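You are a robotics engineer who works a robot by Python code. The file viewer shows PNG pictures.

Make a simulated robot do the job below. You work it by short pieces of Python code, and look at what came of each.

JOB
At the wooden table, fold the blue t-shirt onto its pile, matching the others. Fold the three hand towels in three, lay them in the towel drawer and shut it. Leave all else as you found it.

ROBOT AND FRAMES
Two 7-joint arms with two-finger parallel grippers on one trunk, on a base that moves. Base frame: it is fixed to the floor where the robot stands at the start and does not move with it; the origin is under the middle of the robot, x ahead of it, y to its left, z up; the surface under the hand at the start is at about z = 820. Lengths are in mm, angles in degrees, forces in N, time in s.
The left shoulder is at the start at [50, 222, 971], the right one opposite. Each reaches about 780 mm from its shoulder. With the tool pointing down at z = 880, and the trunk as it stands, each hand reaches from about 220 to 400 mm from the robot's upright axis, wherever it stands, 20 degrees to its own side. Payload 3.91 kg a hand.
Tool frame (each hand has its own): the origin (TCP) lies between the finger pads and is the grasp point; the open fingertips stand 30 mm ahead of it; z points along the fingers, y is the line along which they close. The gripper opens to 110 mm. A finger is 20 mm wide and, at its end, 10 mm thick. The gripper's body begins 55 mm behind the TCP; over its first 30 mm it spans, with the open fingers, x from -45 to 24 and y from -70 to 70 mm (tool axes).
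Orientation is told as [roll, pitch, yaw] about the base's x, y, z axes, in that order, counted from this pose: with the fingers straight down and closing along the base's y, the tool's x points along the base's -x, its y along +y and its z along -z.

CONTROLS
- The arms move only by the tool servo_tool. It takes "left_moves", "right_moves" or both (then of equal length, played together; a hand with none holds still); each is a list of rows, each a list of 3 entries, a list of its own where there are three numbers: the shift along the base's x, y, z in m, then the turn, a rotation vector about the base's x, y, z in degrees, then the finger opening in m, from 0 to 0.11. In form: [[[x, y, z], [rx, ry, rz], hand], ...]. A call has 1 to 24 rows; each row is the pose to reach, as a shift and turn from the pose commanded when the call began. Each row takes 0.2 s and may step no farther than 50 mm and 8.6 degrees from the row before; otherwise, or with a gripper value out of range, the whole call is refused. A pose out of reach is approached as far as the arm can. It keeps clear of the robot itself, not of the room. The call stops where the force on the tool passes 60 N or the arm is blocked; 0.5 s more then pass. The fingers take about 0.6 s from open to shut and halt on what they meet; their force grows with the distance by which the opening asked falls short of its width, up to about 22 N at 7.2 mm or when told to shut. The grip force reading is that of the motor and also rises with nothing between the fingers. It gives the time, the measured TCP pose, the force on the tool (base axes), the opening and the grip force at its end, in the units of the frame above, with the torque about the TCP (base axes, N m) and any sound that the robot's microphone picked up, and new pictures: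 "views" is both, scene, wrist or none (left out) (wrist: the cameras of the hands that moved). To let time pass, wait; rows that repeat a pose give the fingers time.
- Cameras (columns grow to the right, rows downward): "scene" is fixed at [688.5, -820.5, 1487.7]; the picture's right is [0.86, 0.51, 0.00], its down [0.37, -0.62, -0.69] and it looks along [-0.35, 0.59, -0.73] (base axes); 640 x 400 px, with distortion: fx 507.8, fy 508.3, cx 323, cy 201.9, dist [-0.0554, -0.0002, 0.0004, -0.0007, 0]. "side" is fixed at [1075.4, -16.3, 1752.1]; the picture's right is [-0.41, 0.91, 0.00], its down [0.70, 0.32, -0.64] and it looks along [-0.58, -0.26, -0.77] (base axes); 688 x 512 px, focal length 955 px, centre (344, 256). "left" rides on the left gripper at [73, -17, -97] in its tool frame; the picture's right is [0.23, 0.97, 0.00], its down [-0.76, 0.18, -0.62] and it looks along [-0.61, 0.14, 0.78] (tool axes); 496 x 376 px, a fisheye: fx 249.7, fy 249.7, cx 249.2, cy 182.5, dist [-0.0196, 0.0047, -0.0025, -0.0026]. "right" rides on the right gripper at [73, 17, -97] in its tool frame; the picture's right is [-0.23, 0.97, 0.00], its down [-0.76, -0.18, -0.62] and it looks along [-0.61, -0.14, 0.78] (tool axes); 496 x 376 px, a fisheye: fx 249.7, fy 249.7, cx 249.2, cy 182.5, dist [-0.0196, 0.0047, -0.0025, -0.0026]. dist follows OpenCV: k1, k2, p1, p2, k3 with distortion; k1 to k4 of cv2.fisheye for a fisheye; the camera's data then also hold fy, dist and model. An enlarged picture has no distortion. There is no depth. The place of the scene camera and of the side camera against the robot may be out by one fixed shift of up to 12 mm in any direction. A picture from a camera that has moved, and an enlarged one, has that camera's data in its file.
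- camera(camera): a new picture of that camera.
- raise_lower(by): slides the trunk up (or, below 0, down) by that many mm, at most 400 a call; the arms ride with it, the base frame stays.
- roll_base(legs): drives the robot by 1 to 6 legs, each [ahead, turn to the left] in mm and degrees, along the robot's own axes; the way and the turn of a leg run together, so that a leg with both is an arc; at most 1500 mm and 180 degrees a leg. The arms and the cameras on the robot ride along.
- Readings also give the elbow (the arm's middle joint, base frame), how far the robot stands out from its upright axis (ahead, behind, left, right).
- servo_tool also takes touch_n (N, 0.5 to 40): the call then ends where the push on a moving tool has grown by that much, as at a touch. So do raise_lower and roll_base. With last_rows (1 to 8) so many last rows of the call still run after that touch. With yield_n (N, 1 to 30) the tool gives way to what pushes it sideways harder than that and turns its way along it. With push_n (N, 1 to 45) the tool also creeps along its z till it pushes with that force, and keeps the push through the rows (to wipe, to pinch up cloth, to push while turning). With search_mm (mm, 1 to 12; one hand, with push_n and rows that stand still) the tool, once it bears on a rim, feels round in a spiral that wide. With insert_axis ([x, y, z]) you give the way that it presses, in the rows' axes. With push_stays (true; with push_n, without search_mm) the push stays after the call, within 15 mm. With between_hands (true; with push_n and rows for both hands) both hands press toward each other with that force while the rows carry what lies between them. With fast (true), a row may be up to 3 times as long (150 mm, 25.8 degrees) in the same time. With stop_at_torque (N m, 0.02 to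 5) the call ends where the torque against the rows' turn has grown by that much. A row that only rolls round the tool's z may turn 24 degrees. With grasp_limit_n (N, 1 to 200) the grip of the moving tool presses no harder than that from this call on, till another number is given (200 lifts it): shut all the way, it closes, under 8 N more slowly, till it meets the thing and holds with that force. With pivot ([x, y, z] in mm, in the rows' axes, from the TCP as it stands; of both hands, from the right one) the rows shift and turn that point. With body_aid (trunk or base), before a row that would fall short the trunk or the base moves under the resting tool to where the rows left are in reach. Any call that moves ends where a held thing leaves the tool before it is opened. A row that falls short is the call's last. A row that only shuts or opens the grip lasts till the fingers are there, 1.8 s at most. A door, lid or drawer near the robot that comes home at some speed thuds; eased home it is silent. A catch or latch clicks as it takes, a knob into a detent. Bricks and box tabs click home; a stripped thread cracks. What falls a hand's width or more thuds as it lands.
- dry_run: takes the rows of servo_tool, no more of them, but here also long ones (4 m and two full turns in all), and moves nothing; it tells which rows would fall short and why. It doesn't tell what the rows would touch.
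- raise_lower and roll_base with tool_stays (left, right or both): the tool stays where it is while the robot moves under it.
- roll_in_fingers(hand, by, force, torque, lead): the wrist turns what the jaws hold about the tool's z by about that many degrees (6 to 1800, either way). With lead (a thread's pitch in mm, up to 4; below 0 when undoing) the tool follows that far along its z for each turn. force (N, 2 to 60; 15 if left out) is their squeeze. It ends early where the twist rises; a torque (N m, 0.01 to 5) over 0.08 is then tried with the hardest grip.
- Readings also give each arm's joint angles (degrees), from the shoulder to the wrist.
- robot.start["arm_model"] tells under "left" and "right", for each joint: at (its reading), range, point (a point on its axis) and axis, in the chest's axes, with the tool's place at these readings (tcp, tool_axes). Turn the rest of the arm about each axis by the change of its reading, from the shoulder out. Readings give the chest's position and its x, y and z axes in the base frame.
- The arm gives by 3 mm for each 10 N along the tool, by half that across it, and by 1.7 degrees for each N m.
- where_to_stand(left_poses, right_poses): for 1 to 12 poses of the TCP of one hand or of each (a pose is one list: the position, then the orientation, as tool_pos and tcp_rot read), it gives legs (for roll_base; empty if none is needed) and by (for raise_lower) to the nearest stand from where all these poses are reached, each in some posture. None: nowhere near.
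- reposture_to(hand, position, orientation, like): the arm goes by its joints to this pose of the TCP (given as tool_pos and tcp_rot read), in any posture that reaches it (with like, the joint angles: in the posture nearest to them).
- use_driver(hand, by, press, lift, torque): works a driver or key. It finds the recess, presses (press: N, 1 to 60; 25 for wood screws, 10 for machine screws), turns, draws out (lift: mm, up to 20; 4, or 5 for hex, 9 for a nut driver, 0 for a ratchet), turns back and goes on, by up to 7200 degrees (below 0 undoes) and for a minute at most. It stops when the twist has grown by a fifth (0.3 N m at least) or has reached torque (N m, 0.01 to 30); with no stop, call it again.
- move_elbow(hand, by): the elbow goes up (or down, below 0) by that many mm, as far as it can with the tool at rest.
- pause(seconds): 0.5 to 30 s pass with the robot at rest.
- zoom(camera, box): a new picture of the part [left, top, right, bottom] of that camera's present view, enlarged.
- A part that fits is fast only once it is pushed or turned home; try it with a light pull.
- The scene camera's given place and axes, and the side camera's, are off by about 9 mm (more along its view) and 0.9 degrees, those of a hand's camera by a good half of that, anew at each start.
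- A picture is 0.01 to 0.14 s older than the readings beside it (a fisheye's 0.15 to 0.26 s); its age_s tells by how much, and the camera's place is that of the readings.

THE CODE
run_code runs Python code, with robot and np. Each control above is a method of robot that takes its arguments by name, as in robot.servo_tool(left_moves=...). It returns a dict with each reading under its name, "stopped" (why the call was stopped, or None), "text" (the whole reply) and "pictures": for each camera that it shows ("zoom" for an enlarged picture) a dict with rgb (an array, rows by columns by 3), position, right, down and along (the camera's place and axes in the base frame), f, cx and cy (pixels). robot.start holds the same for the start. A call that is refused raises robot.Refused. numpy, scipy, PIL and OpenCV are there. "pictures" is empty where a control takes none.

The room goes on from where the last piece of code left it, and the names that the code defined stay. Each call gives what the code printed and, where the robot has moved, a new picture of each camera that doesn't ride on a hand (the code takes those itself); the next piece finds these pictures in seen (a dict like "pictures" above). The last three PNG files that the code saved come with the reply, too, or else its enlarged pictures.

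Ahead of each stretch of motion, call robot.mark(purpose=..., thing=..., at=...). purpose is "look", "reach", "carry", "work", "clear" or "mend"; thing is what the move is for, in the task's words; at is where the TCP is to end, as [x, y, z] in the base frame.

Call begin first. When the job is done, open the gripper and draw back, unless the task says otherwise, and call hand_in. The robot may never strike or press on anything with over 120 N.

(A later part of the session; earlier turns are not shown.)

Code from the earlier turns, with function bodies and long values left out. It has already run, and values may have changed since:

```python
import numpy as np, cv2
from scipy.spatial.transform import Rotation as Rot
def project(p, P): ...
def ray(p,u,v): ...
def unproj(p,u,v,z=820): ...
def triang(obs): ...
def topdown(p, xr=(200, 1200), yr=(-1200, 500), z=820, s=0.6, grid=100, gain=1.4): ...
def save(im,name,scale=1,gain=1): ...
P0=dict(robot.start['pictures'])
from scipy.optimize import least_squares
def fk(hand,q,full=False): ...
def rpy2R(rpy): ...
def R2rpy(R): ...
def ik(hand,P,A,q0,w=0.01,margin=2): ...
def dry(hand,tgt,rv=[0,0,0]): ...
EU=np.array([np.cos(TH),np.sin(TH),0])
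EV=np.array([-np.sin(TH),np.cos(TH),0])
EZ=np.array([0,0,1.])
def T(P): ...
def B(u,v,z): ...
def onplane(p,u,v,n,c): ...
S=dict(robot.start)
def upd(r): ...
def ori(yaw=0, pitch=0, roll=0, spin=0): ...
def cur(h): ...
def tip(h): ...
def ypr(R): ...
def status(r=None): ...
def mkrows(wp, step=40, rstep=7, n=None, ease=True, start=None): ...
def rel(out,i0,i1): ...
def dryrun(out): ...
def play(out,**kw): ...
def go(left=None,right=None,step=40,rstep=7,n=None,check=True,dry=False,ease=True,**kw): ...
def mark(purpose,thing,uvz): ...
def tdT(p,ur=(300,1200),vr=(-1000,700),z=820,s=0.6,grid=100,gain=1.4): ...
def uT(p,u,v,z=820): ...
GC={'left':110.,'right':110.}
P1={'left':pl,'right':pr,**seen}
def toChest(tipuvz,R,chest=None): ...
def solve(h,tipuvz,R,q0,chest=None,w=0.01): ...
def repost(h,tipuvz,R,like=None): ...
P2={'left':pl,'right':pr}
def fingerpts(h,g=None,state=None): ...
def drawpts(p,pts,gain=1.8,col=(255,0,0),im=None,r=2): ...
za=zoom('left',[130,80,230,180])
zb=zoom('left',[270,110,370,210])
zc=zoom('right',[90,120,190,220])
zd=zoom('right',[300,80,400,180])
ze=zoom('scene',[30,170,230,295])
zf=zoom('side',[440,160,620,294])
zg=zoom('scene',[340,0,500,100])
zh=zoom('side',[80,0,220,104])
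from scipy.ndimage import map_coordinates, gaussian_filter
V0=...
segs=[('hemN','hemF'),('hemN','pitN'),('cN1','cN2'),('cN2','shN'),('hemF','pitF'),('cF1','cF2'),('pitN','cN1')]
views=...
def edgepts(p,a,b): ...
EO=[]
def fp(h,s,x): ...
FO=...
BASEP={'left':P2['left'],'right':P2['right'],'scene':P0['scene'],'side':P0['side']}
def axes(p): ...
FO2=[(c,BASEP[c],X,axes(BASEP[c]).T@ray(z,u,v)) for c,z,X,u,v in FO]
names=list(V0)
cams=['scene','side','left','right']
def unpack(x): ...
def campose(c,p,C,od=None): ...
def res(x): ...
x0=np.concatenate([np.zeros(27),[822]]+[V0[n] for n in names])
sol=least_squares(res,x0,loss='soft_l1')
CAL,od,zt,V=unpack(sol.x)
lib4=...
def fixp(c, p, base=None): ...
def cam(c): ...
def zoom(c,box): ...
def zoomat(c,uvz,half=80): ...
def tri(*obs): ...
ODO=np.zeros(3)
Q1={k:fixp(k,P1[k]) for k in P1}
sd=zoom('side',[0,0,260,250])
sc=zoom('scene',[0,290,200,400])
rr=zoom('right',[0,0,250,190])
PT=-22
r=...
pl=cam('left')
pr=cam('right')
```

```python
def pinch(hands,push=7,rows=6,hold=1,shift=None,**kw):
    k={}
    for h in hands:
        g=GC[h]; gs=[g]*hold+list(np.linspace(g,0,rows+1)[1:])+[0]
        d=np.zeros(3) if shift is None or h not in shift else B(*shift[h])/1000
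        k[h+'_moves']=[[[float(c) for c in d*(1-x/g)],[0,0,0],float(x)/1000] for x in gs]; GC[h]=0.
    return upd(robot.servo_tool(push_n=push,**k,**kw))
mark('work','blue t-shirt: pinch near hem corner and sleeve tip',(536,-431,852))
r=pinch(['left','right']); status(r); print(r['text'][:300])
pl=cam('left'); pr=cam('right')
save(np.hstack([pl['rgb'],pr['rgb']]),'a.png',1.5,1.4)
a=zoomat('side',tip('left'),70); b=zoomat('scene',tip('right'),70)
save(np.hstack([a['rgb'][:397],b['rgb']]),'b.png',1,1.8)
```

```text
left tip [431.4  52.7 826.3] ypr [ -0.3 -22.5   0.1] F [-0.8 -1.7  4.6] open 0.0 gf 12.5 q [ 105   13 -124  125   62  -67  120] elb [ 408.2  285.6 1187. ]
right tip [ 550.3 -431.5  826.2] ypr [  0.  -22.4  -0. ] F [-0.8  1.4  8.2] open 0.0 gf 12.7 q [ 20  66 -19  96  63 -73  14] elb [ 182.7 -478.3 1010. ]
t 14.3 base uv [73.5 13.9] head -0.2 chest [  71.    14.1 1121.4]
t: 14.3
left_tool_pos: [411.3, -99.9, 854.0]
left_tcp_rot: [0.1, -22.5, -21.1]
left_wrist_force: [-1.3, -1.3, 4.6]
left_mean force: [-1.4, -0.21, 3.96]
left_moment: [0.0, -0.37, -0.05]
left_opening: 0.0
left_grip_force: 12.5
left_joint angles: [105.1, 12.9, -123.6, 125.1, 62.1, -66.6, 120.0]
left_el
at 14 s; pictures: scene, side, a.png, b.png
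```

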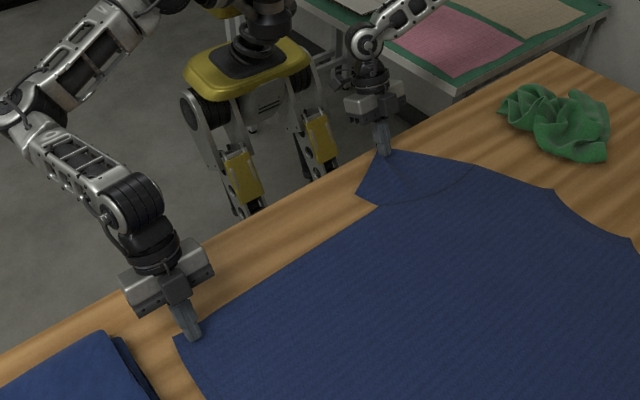

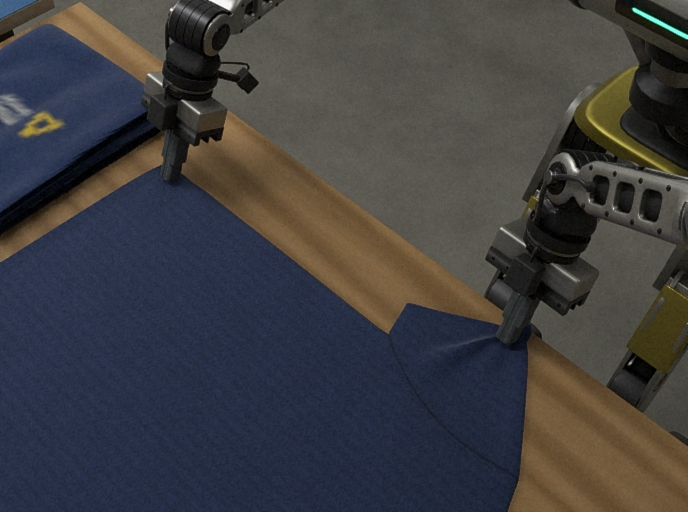

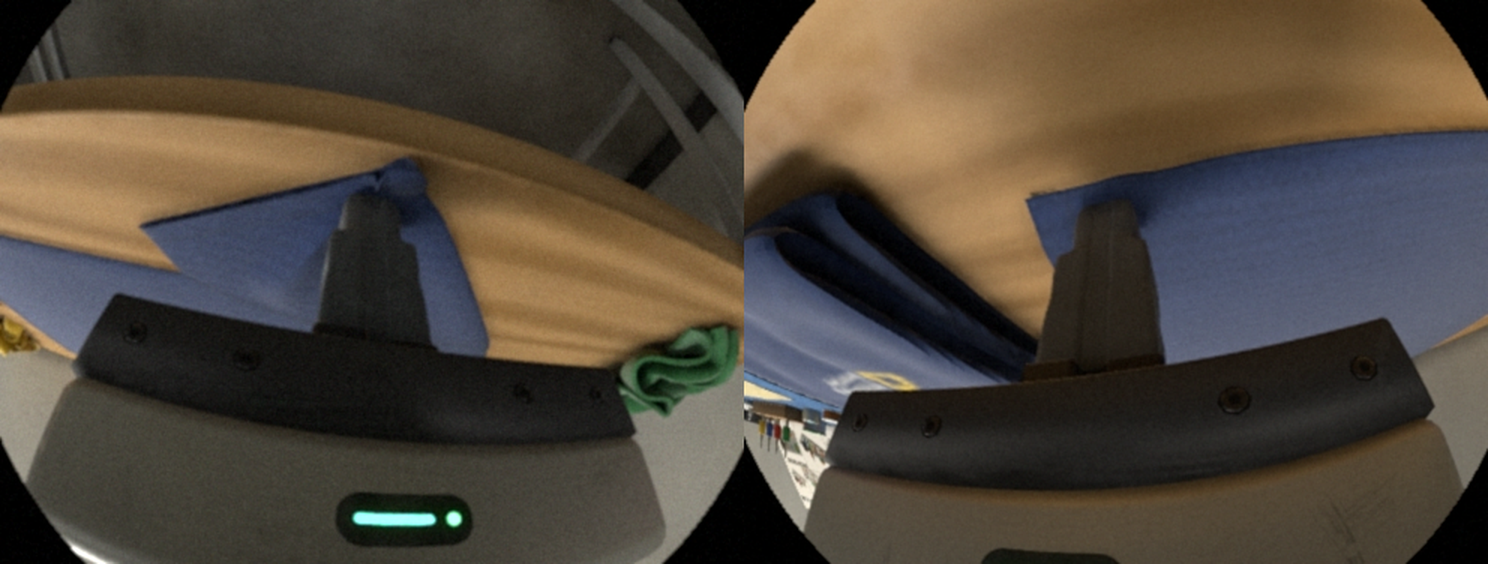

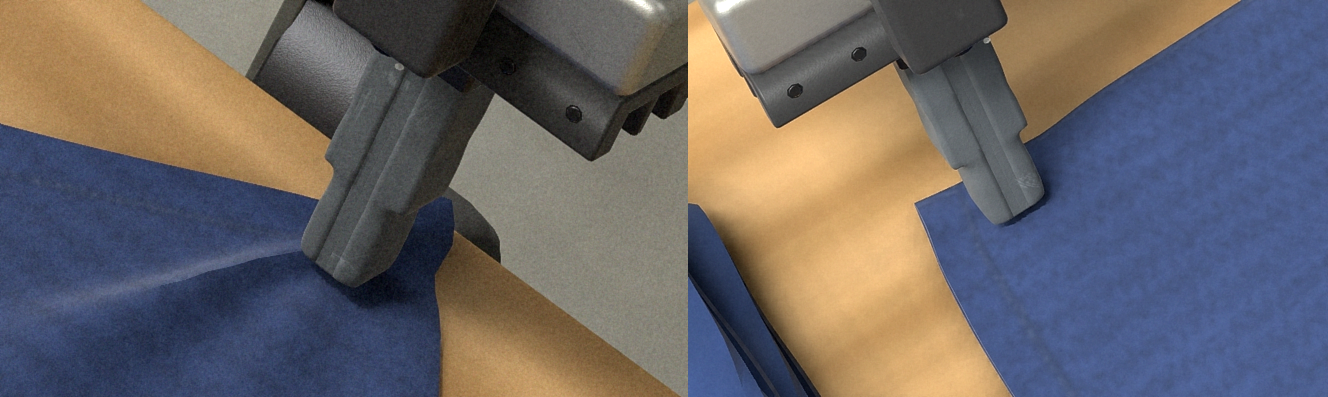

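```python
mark('work','blue t-shirt: lift the near edge',(525,-431,885))
r=go(left=[((420,53,856),ori(0,-18),0)],right=[((540,-432,856),ori(0,-18),0)],step=15); status(r)
pl=cam('left'); pr=cam('right')
save(np.hstack([pl['rgb'],pr['rgb']]),'a.png',1.5,1.4)
a=zoomat('side',tip('left'),70); b=zoomat('scene',tip('right'),70)
save(np.hstack([a['rgb'][:397],b['rgb']]),'b.png',1,1.8)
```

```text
left tip [420.5  53.5 854. ] ypr [  0.2 -17.6   0. ] F [-0.5 -1.3 -1.1] open 0.0 gf 13.3 q [ 109   16 -119  126   73  -66  114] elb [ 400.3  300.7 1205. ]
right tip [ 540.1 -431.5  851.6] ypr [ -0.2 -17.7   0.3] F [-0.4  1.  -0.1] open 0.0 gf 13.0 q [ 26  67 -19  96  66 -82  13] elb [ 192.  -480.1 1019. ]
t 15.6 base uv [73.5 13.9] head -0.2 chest [  71.9   13.6 1121.3]
at 16 s; pictures: scene, side, a.png, b.png
```

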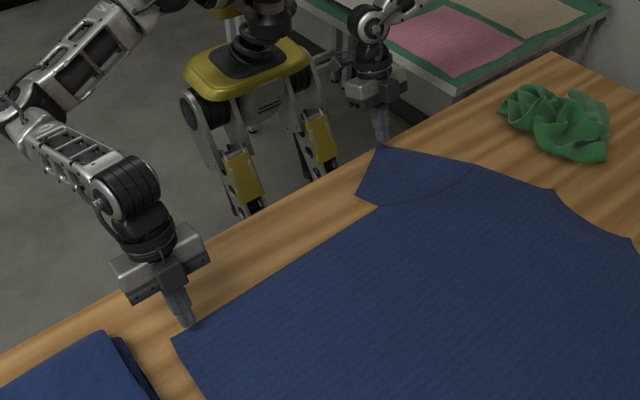

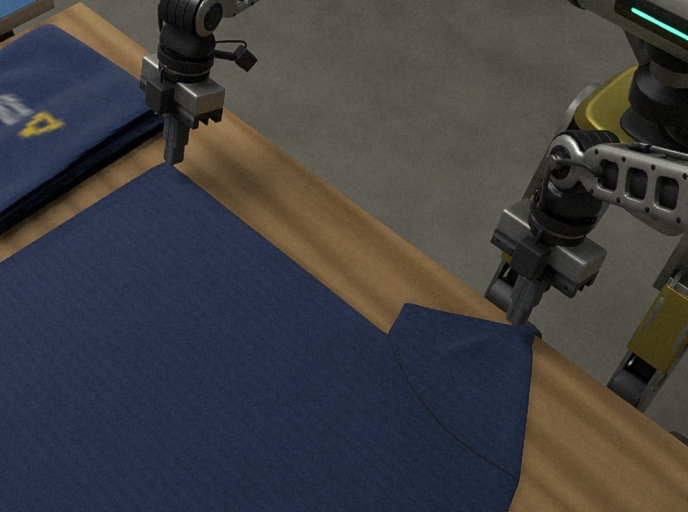

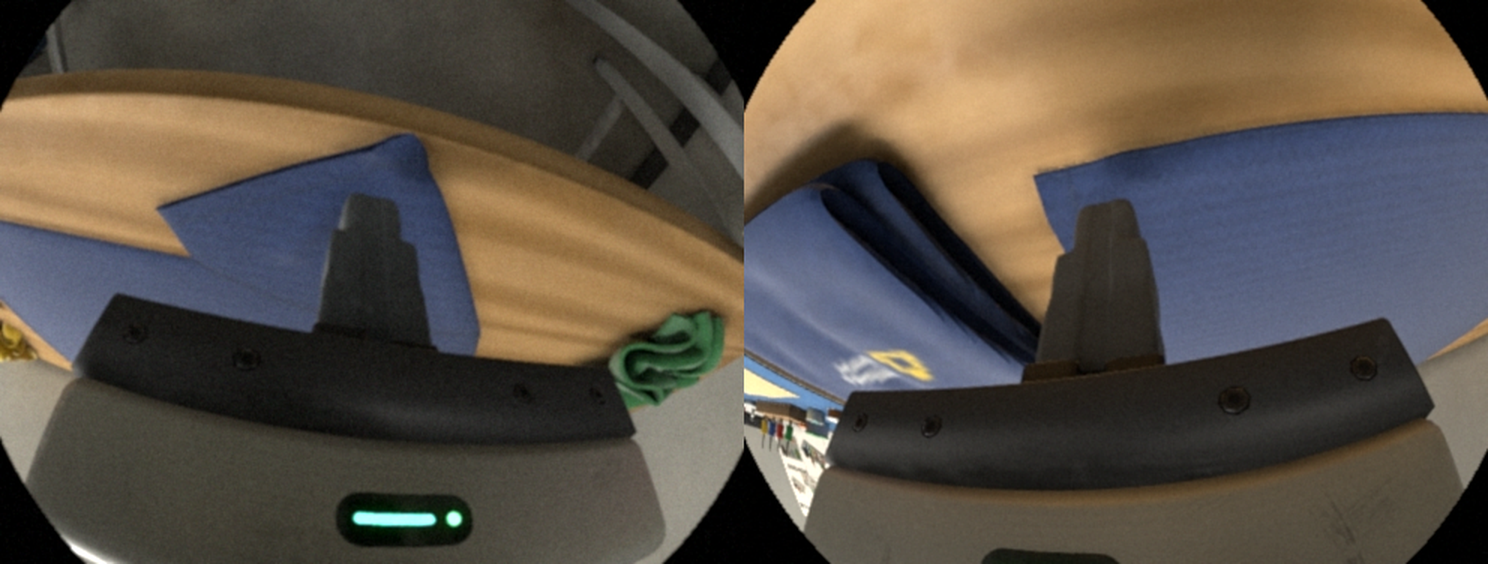

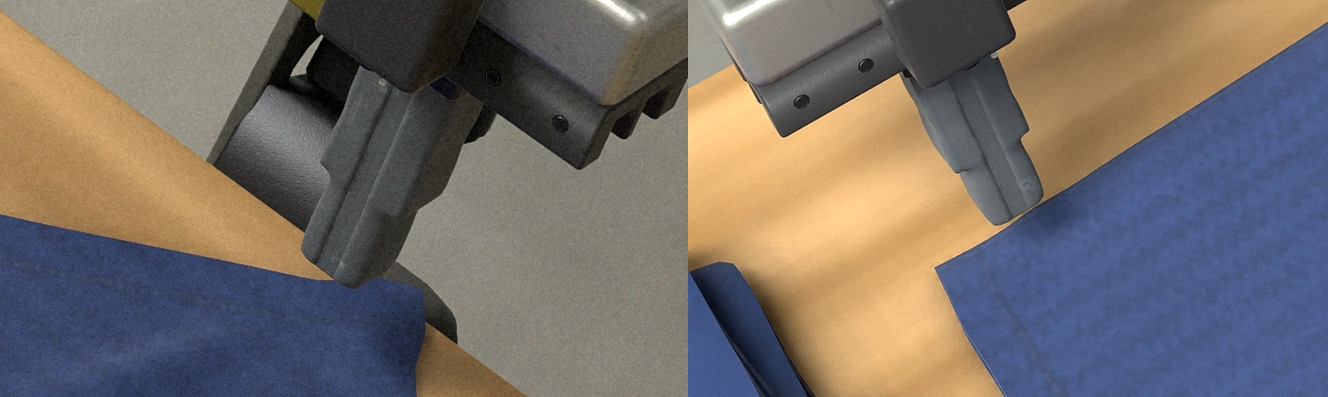

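```python
mark('mend','blue t-shirt: pinch near hem corner and sleeve tip again',(546,-410,852))
r=go(left=[((440,42,848),ori(0,-4),80),((443,42,828),ori(0,0),80)],right=[((545,-412,848),ori(0,-4),80),((546,-410,828),ori(0,0),80)],step=20,rstep=6); status(r)
pl0=cam('left'); pr0=cam('right')
r=pinch(['left','right'],push=8,rows=13,hold=2); status(r)
pl=cam('left'); pr=cam('right')
save(np.vstack([np.hstack([pl0['rgb'],pr0['rgb']]),np.hstack([pl['rgb'],pr['rgb']])]),'a.png',1.3,1.4)
a=zoomat('side',tip('left'),70); b=zoomat('scene',tip('right'),70)
save(np.hstack([a['rgb'][:397],b['rgb']]),'b.png',1,1.8)
```

```text
left tip [442.6  41.7 827.3] ypr [-0.2 -0.1 -0.3] F [-0.5 -0.1 -0.9] open 79.6 gf 0.1 q [ 102   16 -117  107   94  -64   87] elb [ 408.5  301.7 1171. ]
right tip [ 545.4 -409.8  827.7] ypr [-0.2  0.   0.2] F [-0.5 -0.7  1.5] open 80.0 gf 0.1 q [  44   53  -32   80   61 -102   10] elb [ 262.5 -440.5  999. ]
t 17.1 base uv [73.5 13.9] head -0.2 chest [  71.8   13.6 1122.2]
left tip [442.8  40.4 822.5] ypr [-0.1 -0.3 -0.1] F [-1.  -2.1  8. ] open 7.0 gf 2.9 q [ 101   16 -117  106   94  -64   87] elb [ 409.5  298.9 1167. ]
right tip [ 546.  -409.2  823.1] ypr [-0.  -0.3  0.2] F [-1.  -0.3  8. ] open 6.2 gf 3.5 q [  43   53  -32   79   61 -101   10] elb [ 262.2 -439.5  997. ]
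t 30.2 base uv [73.5 13.9] head -0.2 chest [  71.    13.9 1122.2]
at 30 s; pictures: scene, side, a.png, b.png
```

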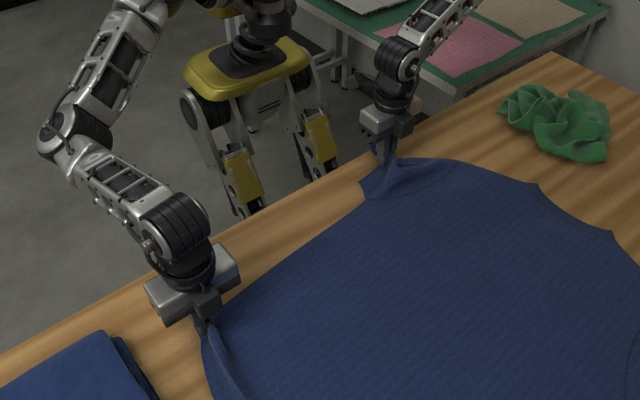

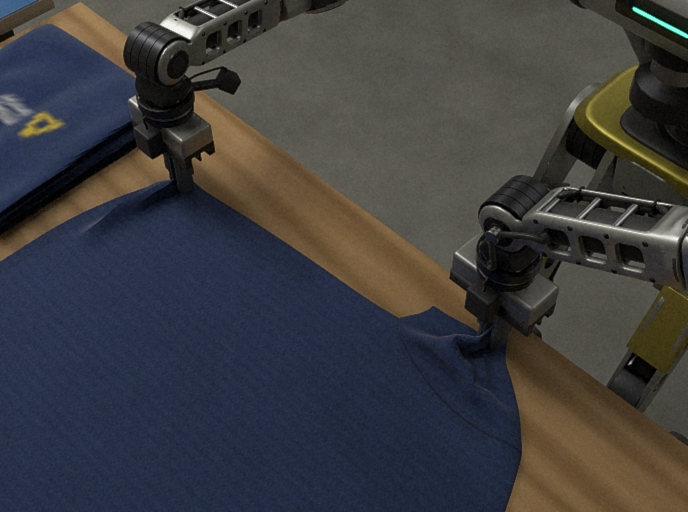

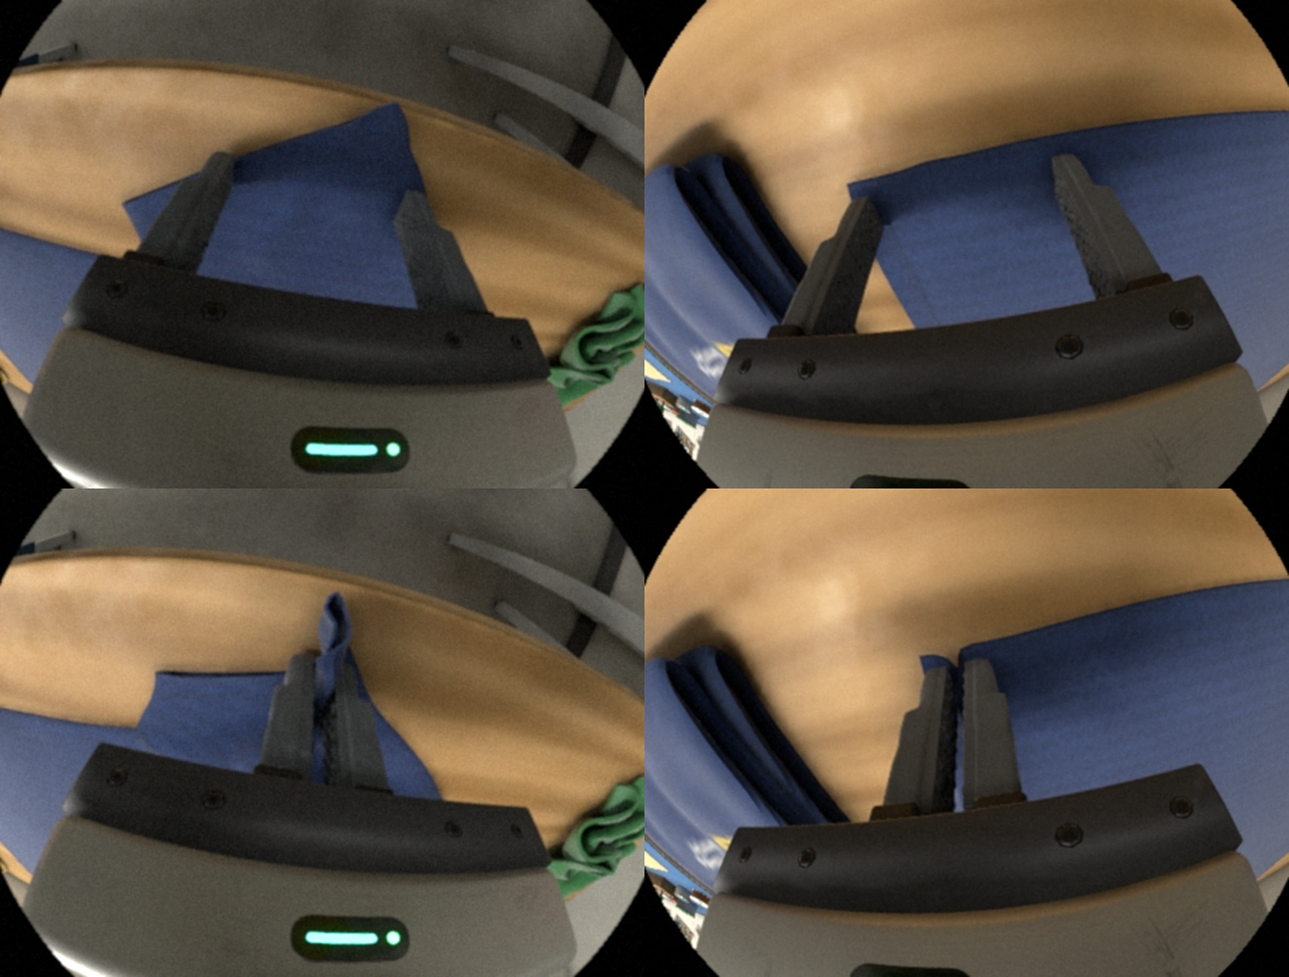

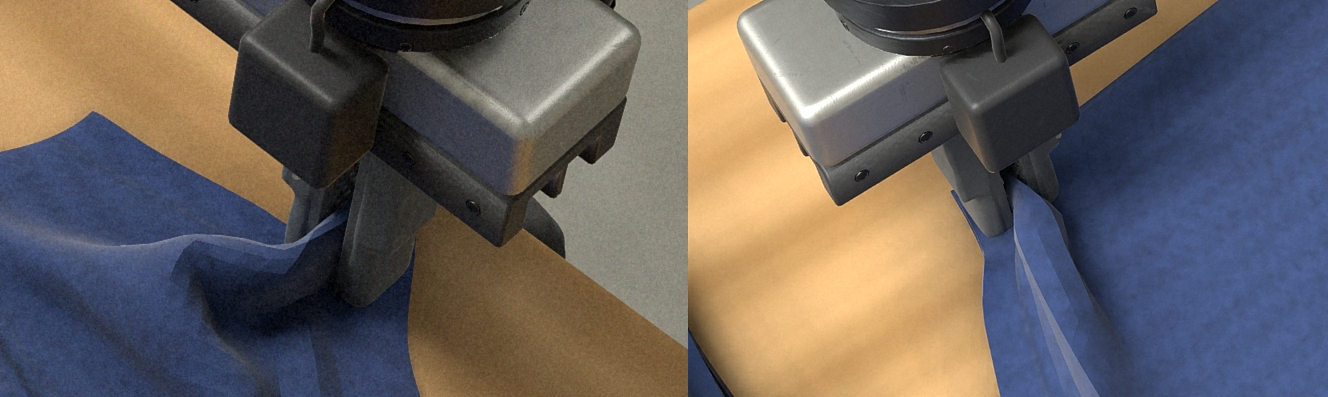

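```python
def tdfix(ur=(350,1000),vr=(-800,500),z=822,s=0.8,grid=50):
    a=tdT(cam('scene'),ur,vr,z,s,grid,1.7); b=tdT(cam('side'),ur,vr,z,s,grid,1.6); return np.vstack([a,b])
save(tdfix(),'before.png')
mark('work','blue t-shirt: draw it toward me',(376,-380,875))
r=go(left=[((432,46,838),None,0),((360,66,846),ori(0,4),0),((278,76,846),ori(0,8),0)],
     right=[((535,-407,838),None,0),((463,-388,846),ori(0,2),0),((381,-378,846),ori(0,4),0)],step=20); status(r)
save(tdfix((250,1000)),'after.png')
```

```text
left tip [277.4  77.5 842.7] ypr [ 0.1  8.3 -0.1] F [ 0.1 -4.   0.5] open 6.6 gf 2.9 q [ 103   21 -116  137   91  -63  111] elb [ 400.9  324.5 1179. ]
right tip [ 380.6 -377.9  841.8] ypr [ 0.1  4.1 -0.1] F [-0.7  2.2 -0.5] open 5.9 gf 2.0 q [  5  88 -16 120  85 -85  30] elb [ 141.8 -505.6 1108. ]
t 32.7 base uv [73.5 13.9] head -0.2 chest [  71.9   13.5 1121.9]
at 33 s; pictures: scene, side, before.png, after.png
```

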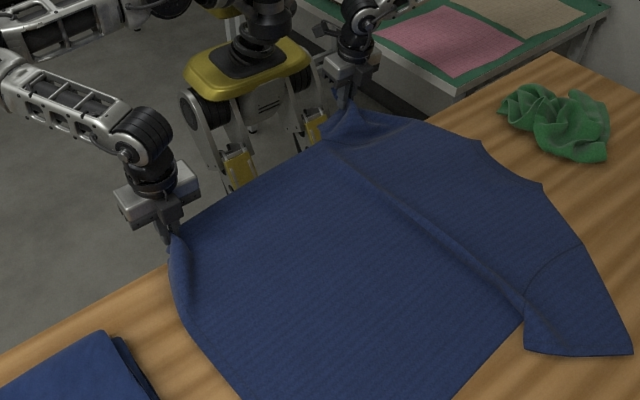

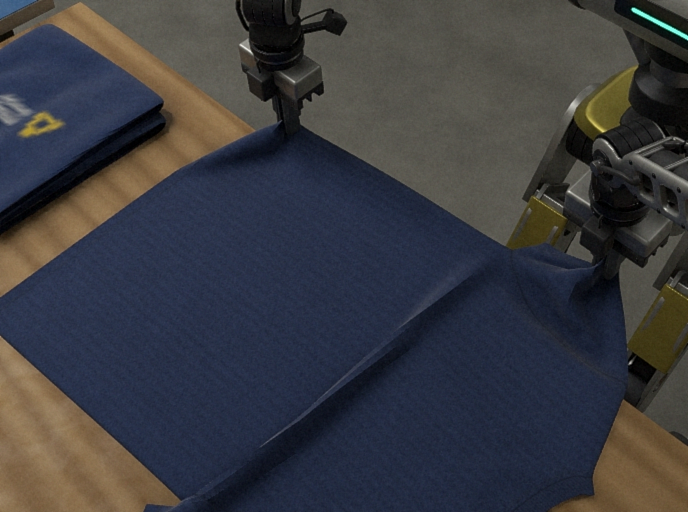

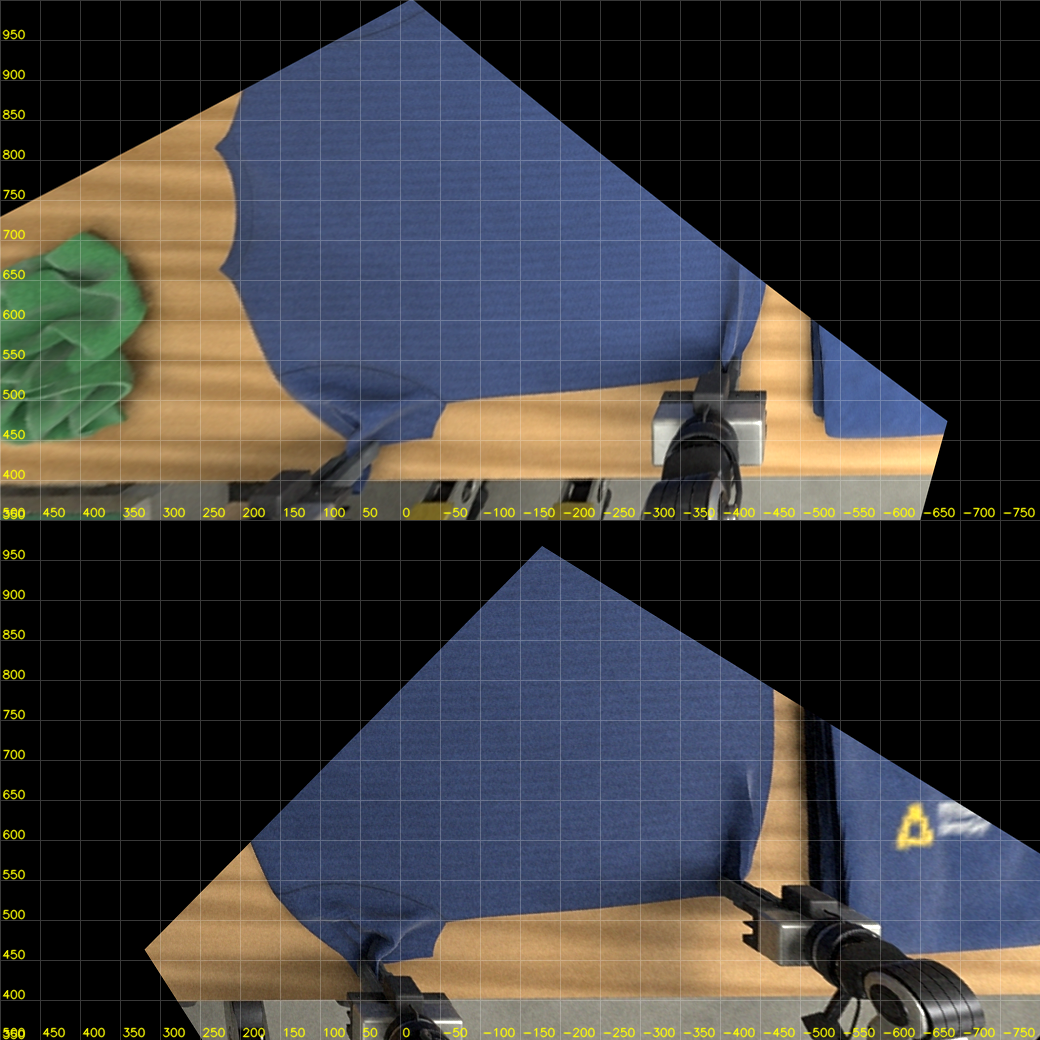

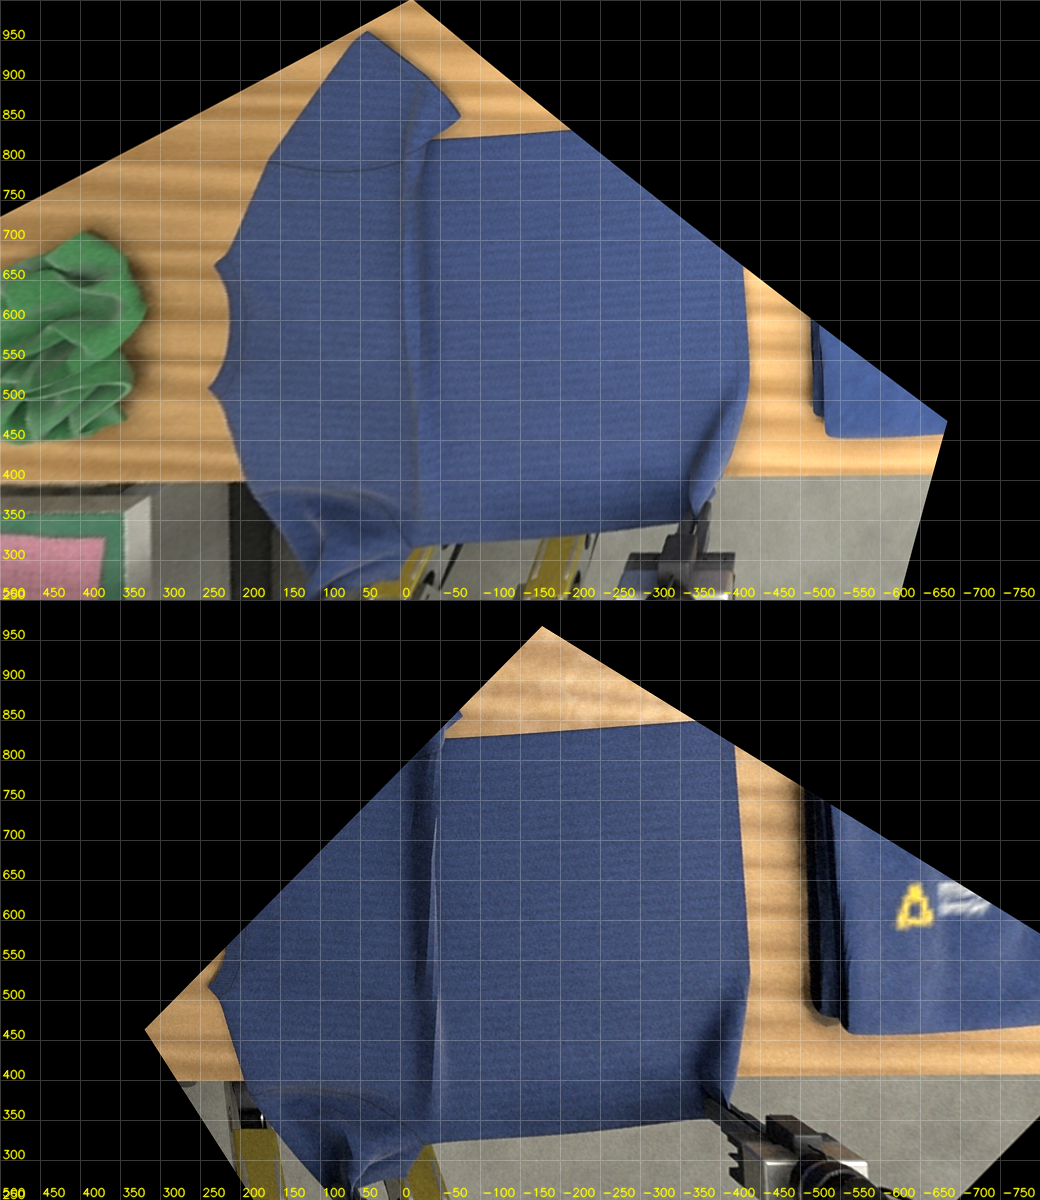

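```python
mark('mend','blue t-shirt: draw the ridge out',(352,-408,872))
r=go(left=[((278,58,843),ori(0,12),0)],right=[((345,-408,842),ori(0,14),0)],step=12); status(r)
save(tdfix((250,1000)),'after.png')
```

```text
left tip [278.   57.1 843.1] ypr [-0.  12.   0.1] F [-0.1 -3.3 -0.1] open 6.6 gf 3.6 q [ 101   18 -114  132   97  -64  107] elb [ 406.6  309.6 1170. ]
right tip [ 344.4 -408.2  841.7] ypr [-0.  14.  -0.1] F [-1.1  1.8  0.4] open 5.9 gf 1.9 q [  3  95 -19 115  93 -86  24] elb [ 139.6 -505.4 1140. ]
t 34.1 base uv [73.5 13.9] head -0.2 chest [  71.9   13.6 1121.9]
at 34 s; pictures: scene, side, after.png
```

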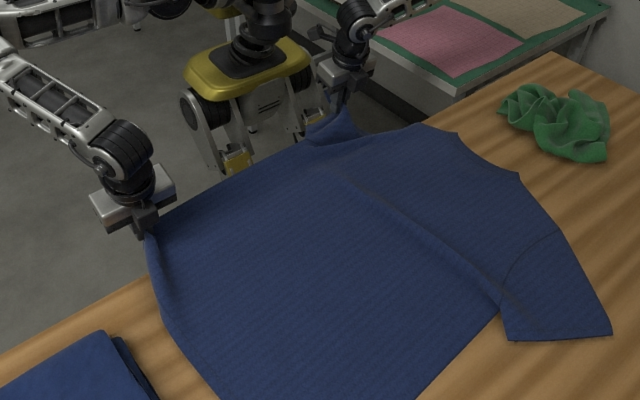

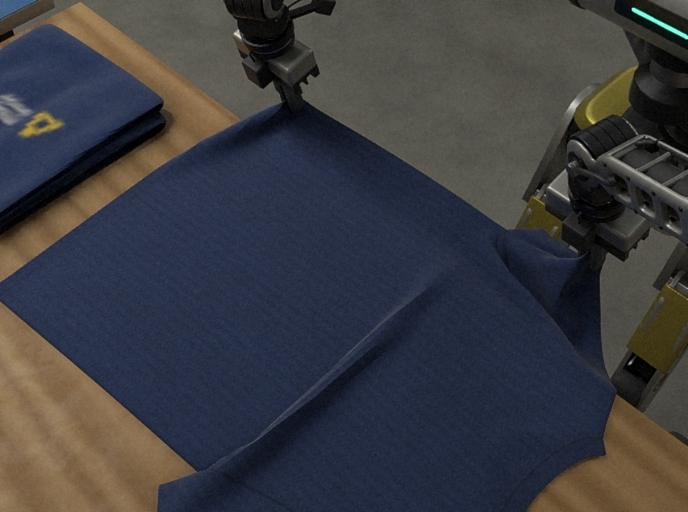

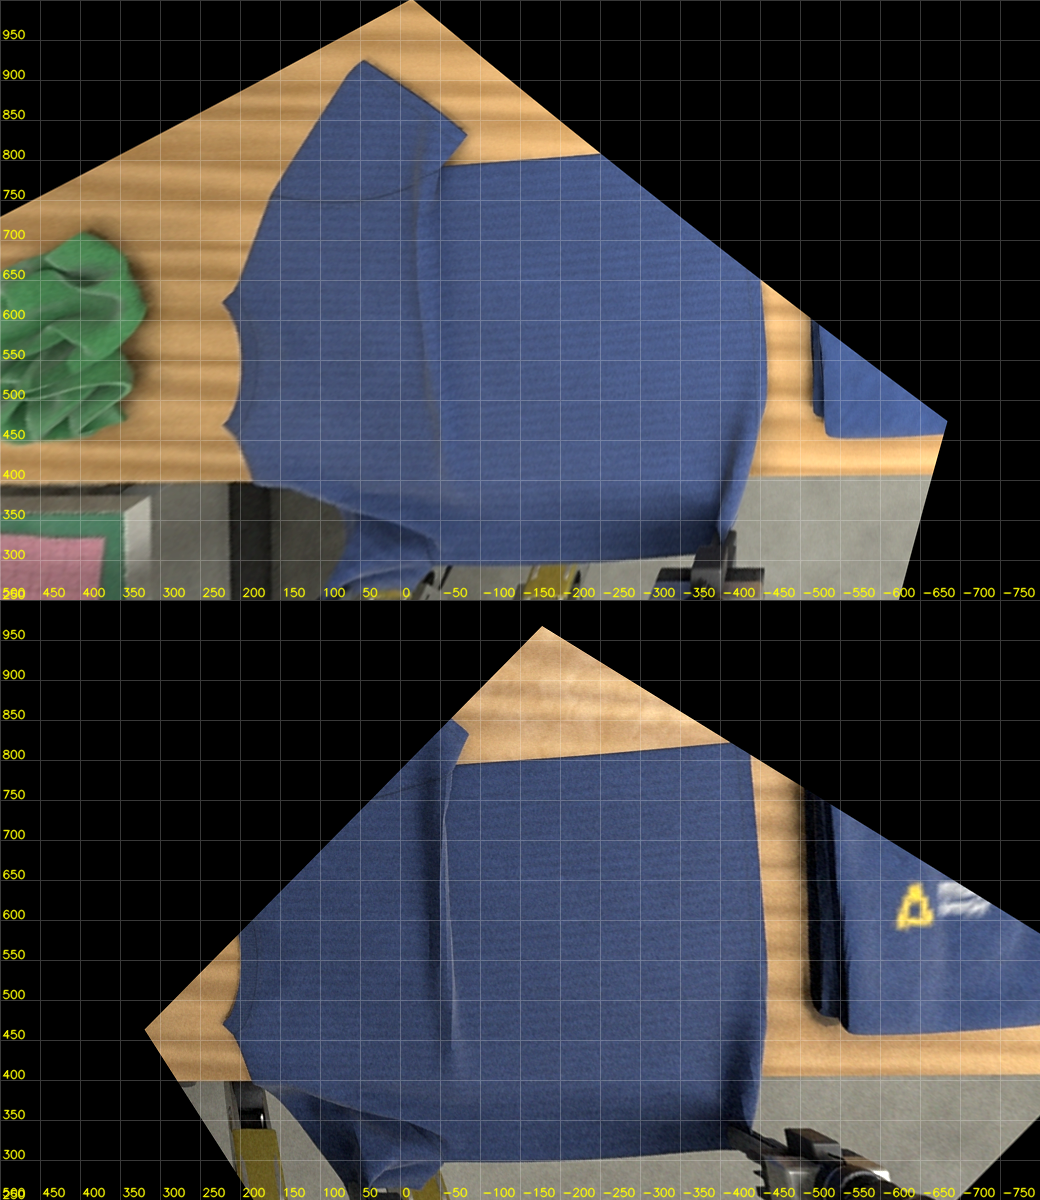

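```python
Lw=[((300,56,905),ori(0,13),0),((400,54,965),ori(0,15),0),((505,54,930),ori(0,16),0),((575,54,858),ori(0,16),0)]
Rw=[((368,-408,880),ori(0,16),0),((432,-404,906),ori(0,20),0),((490,-400,885),ori(0,23),0),((522,-397,848),ori(0,25),0)]
out=go(left=Lw,right=Rw,step=25,dry=True)
```

```text
17 rows: every row is in reach
at 34 s; pictures: scene, side
```

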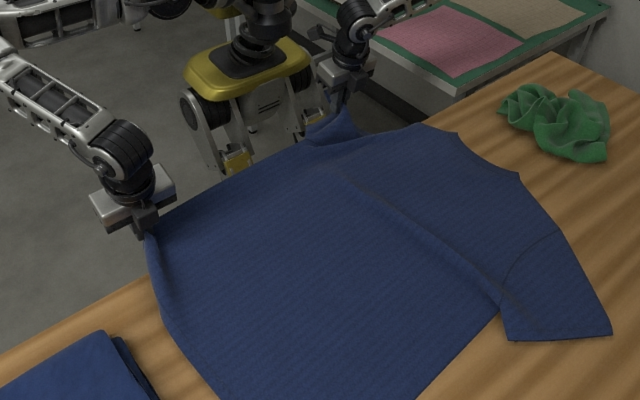

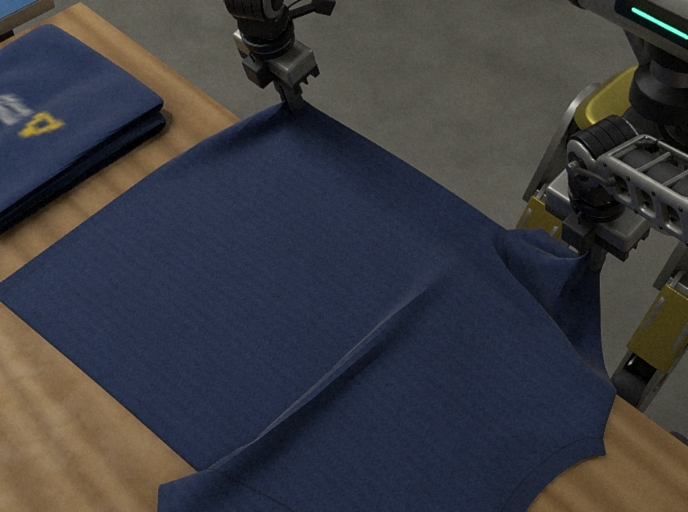

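```python
mark('work','blue t-shirt: fold the near side in',(535,-397,875))
r=play(out); status(r)
save(tdfix((300,1000)),'after.png')
pl=cam('left'); pr=cam('right')
save(np.hstack([pl['rgb'],pr['rgb']]),'a.png',1.5,1.4)
```

```text
left tip [574.6  54.8 857. ] ypr [-0.3 16.2  0.2] F [-0.4 -0.7 -0.7] open 6.6 gf 2.4 q [  91    4 -106   50  112  -90   43] elb [ 419.6  238.6 1122. ]
right tip [ 522.7 -397.5  848. ] ypr [-0.2 25.2  0.1] F [-1.   0.4  0.5] open 3.9 gf 22.0 q [  78   48  -82   56   88 -109    8] elb [ 330.  -418.1 1079. ]
t 38.0 base uv [73.5 13.9] head -0.2 chest [  71.9   13.6 1121.7]
at 38 s; pictures: scene, side, after.png, a.png
```

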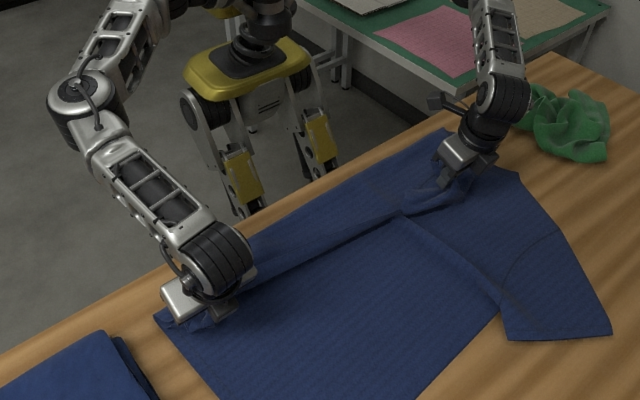

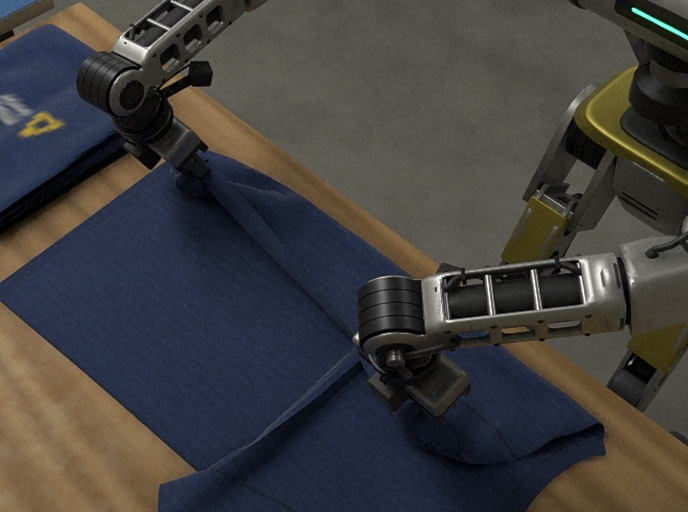

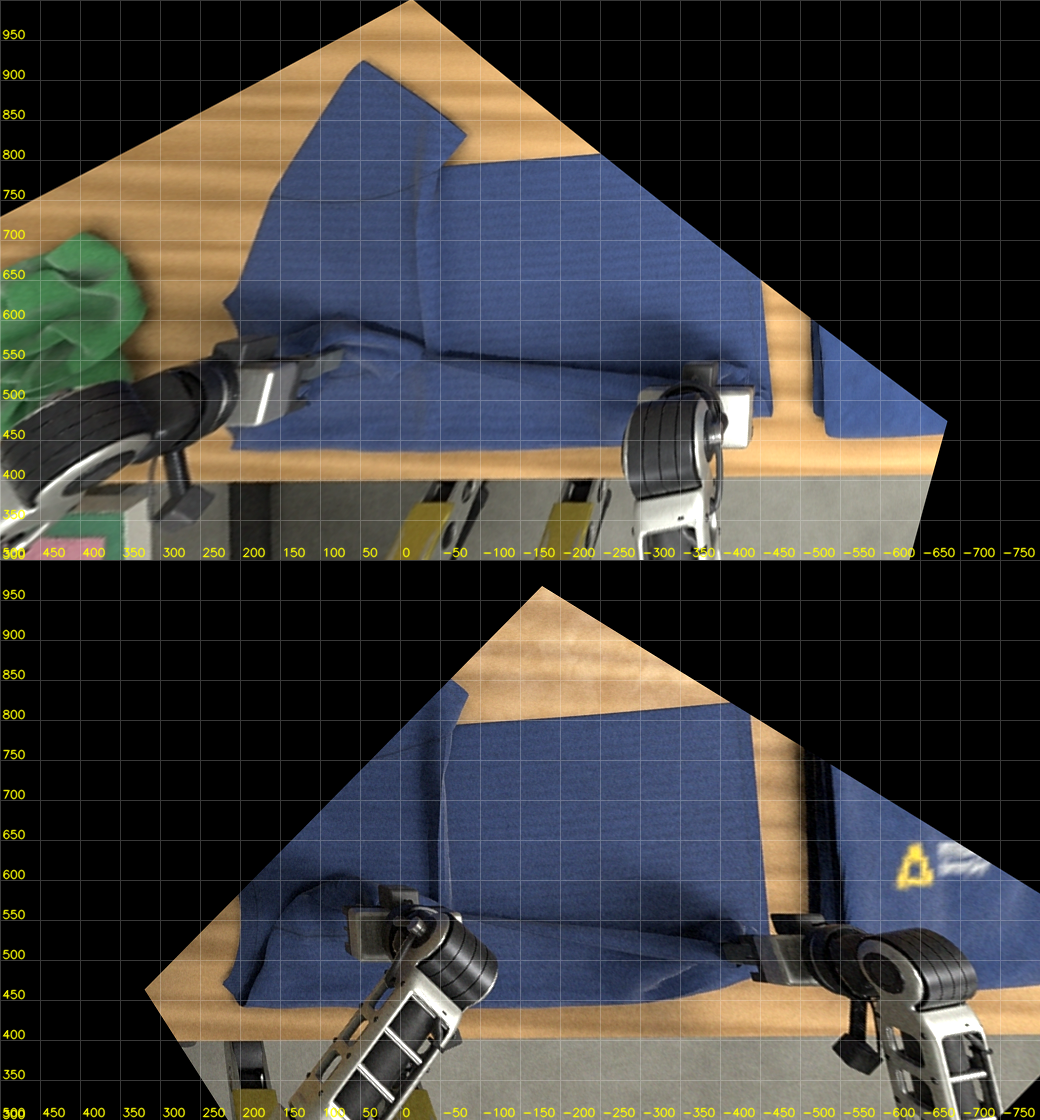

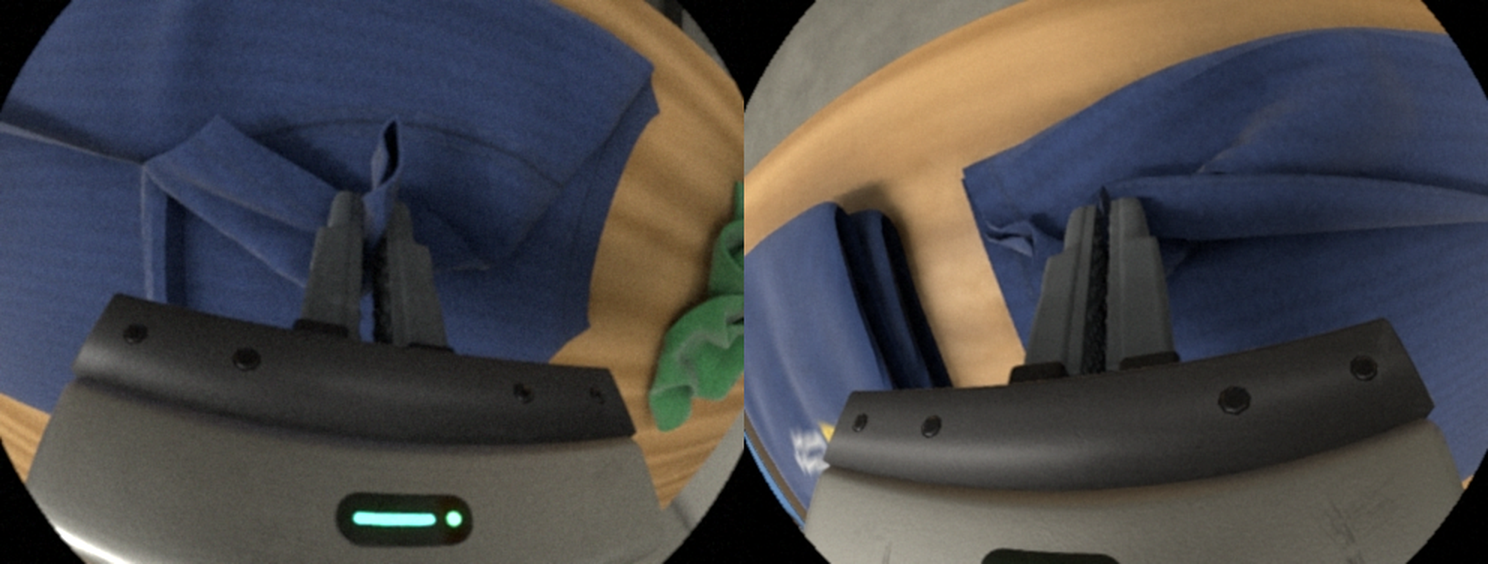

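```python
a=zoom('right',[120,60,380,260]); b=zoom('left',[70,20,450,260]); c=zoomat('side',(510,-390,835),90); d=zoomat('scene',(540,60,835),130)
save(np.hstack([a['rgb'],b['rgb']]),'a.png',1.4,2.0)
save(np.hstack([c['rgb'],np.pad(d['rgb'],((0,115),(0,0),(0,0)))]),'b.png',1,2.2)
```

```text
at 38 s; pictures: a.png, b.png
```

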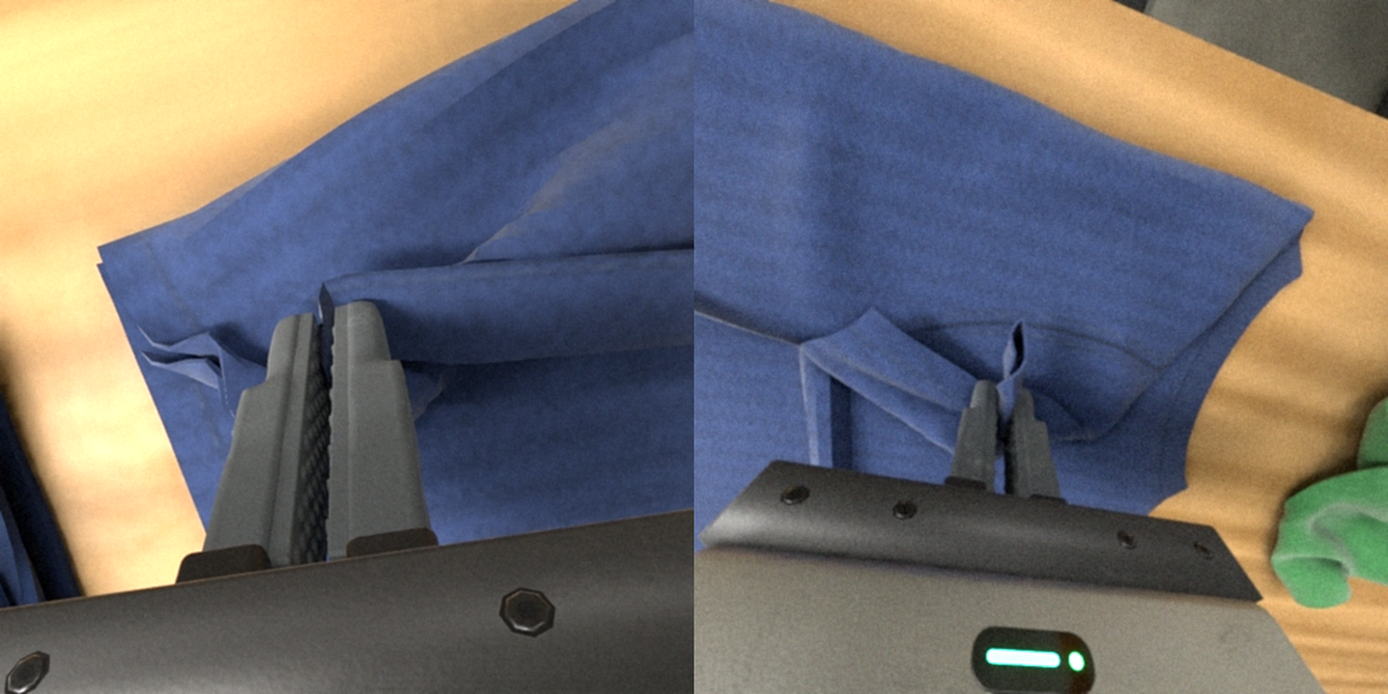

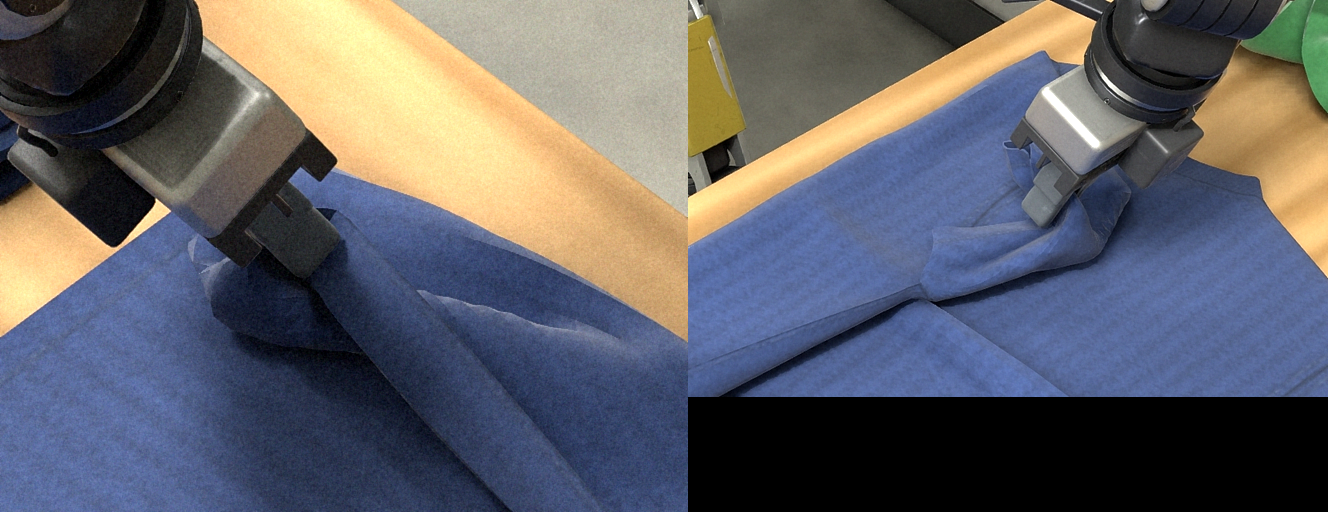

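```python
Lw=[((515,54,920),ori(0,16),0),((440,54,955),ori(0,18),0),((385,54,945),ori(0,20),0),((440,54,930),ori(0,25),0),((515,54,862),ori(0,30),0)]
Rw=[((485,-402,885),ori(0,20,5,20),0),((440,-406,898),ori(0,15,12,50),0),((412,-410,888),ori(0,10,20,80),0),((445,-410,882),ori(0,12,25,100),0),((495,-408,850),ori(0,15,25,110),0)]
out=mkrows({'left':Lw,'right':Rw},28,8); tx=dryrun(out); print(len(out['left'][0]),tx)
if 'every row' in tx:
    mark('mend','blue t-shirt: lay the near flap again',(503,-420,876))
    r=play(out); status(r)
    save(tdfix((300,1000)),'after.png')
    a=zoom('right',[100,40,400,280]); b=zoom('left',[70,20,450,260])
    save(np.hstack([a['rgb'],b['rgb']]),'a.png',1.4,2.0)
```

```text
18 every row is in reach
left tip [515.   53.6 862.3] ypr [ 0.2 29.9 -0.2] F [-1.7 -0.6 -1.8] open 6.6 gf 3.1 q [  90    6 -105   54  121  -98   47] elb [ 420.2  248.4 1114. ]
right tip [ 495.  -406.8  850.4] ypr [-116.7   17.6  -23.9] F [-1.3  1.7  1.1] open 3.9 gf 21.9 q [ 73  64 -79  62 110 -98 110] elb [ 263.3 -468.  1082. ]
t 42.3 base uv [73.4 13.9] head -0.2 chest [  71.7   13.7 1121.8]
at 43 s; pictures: scene, side, after.png, a.png
```

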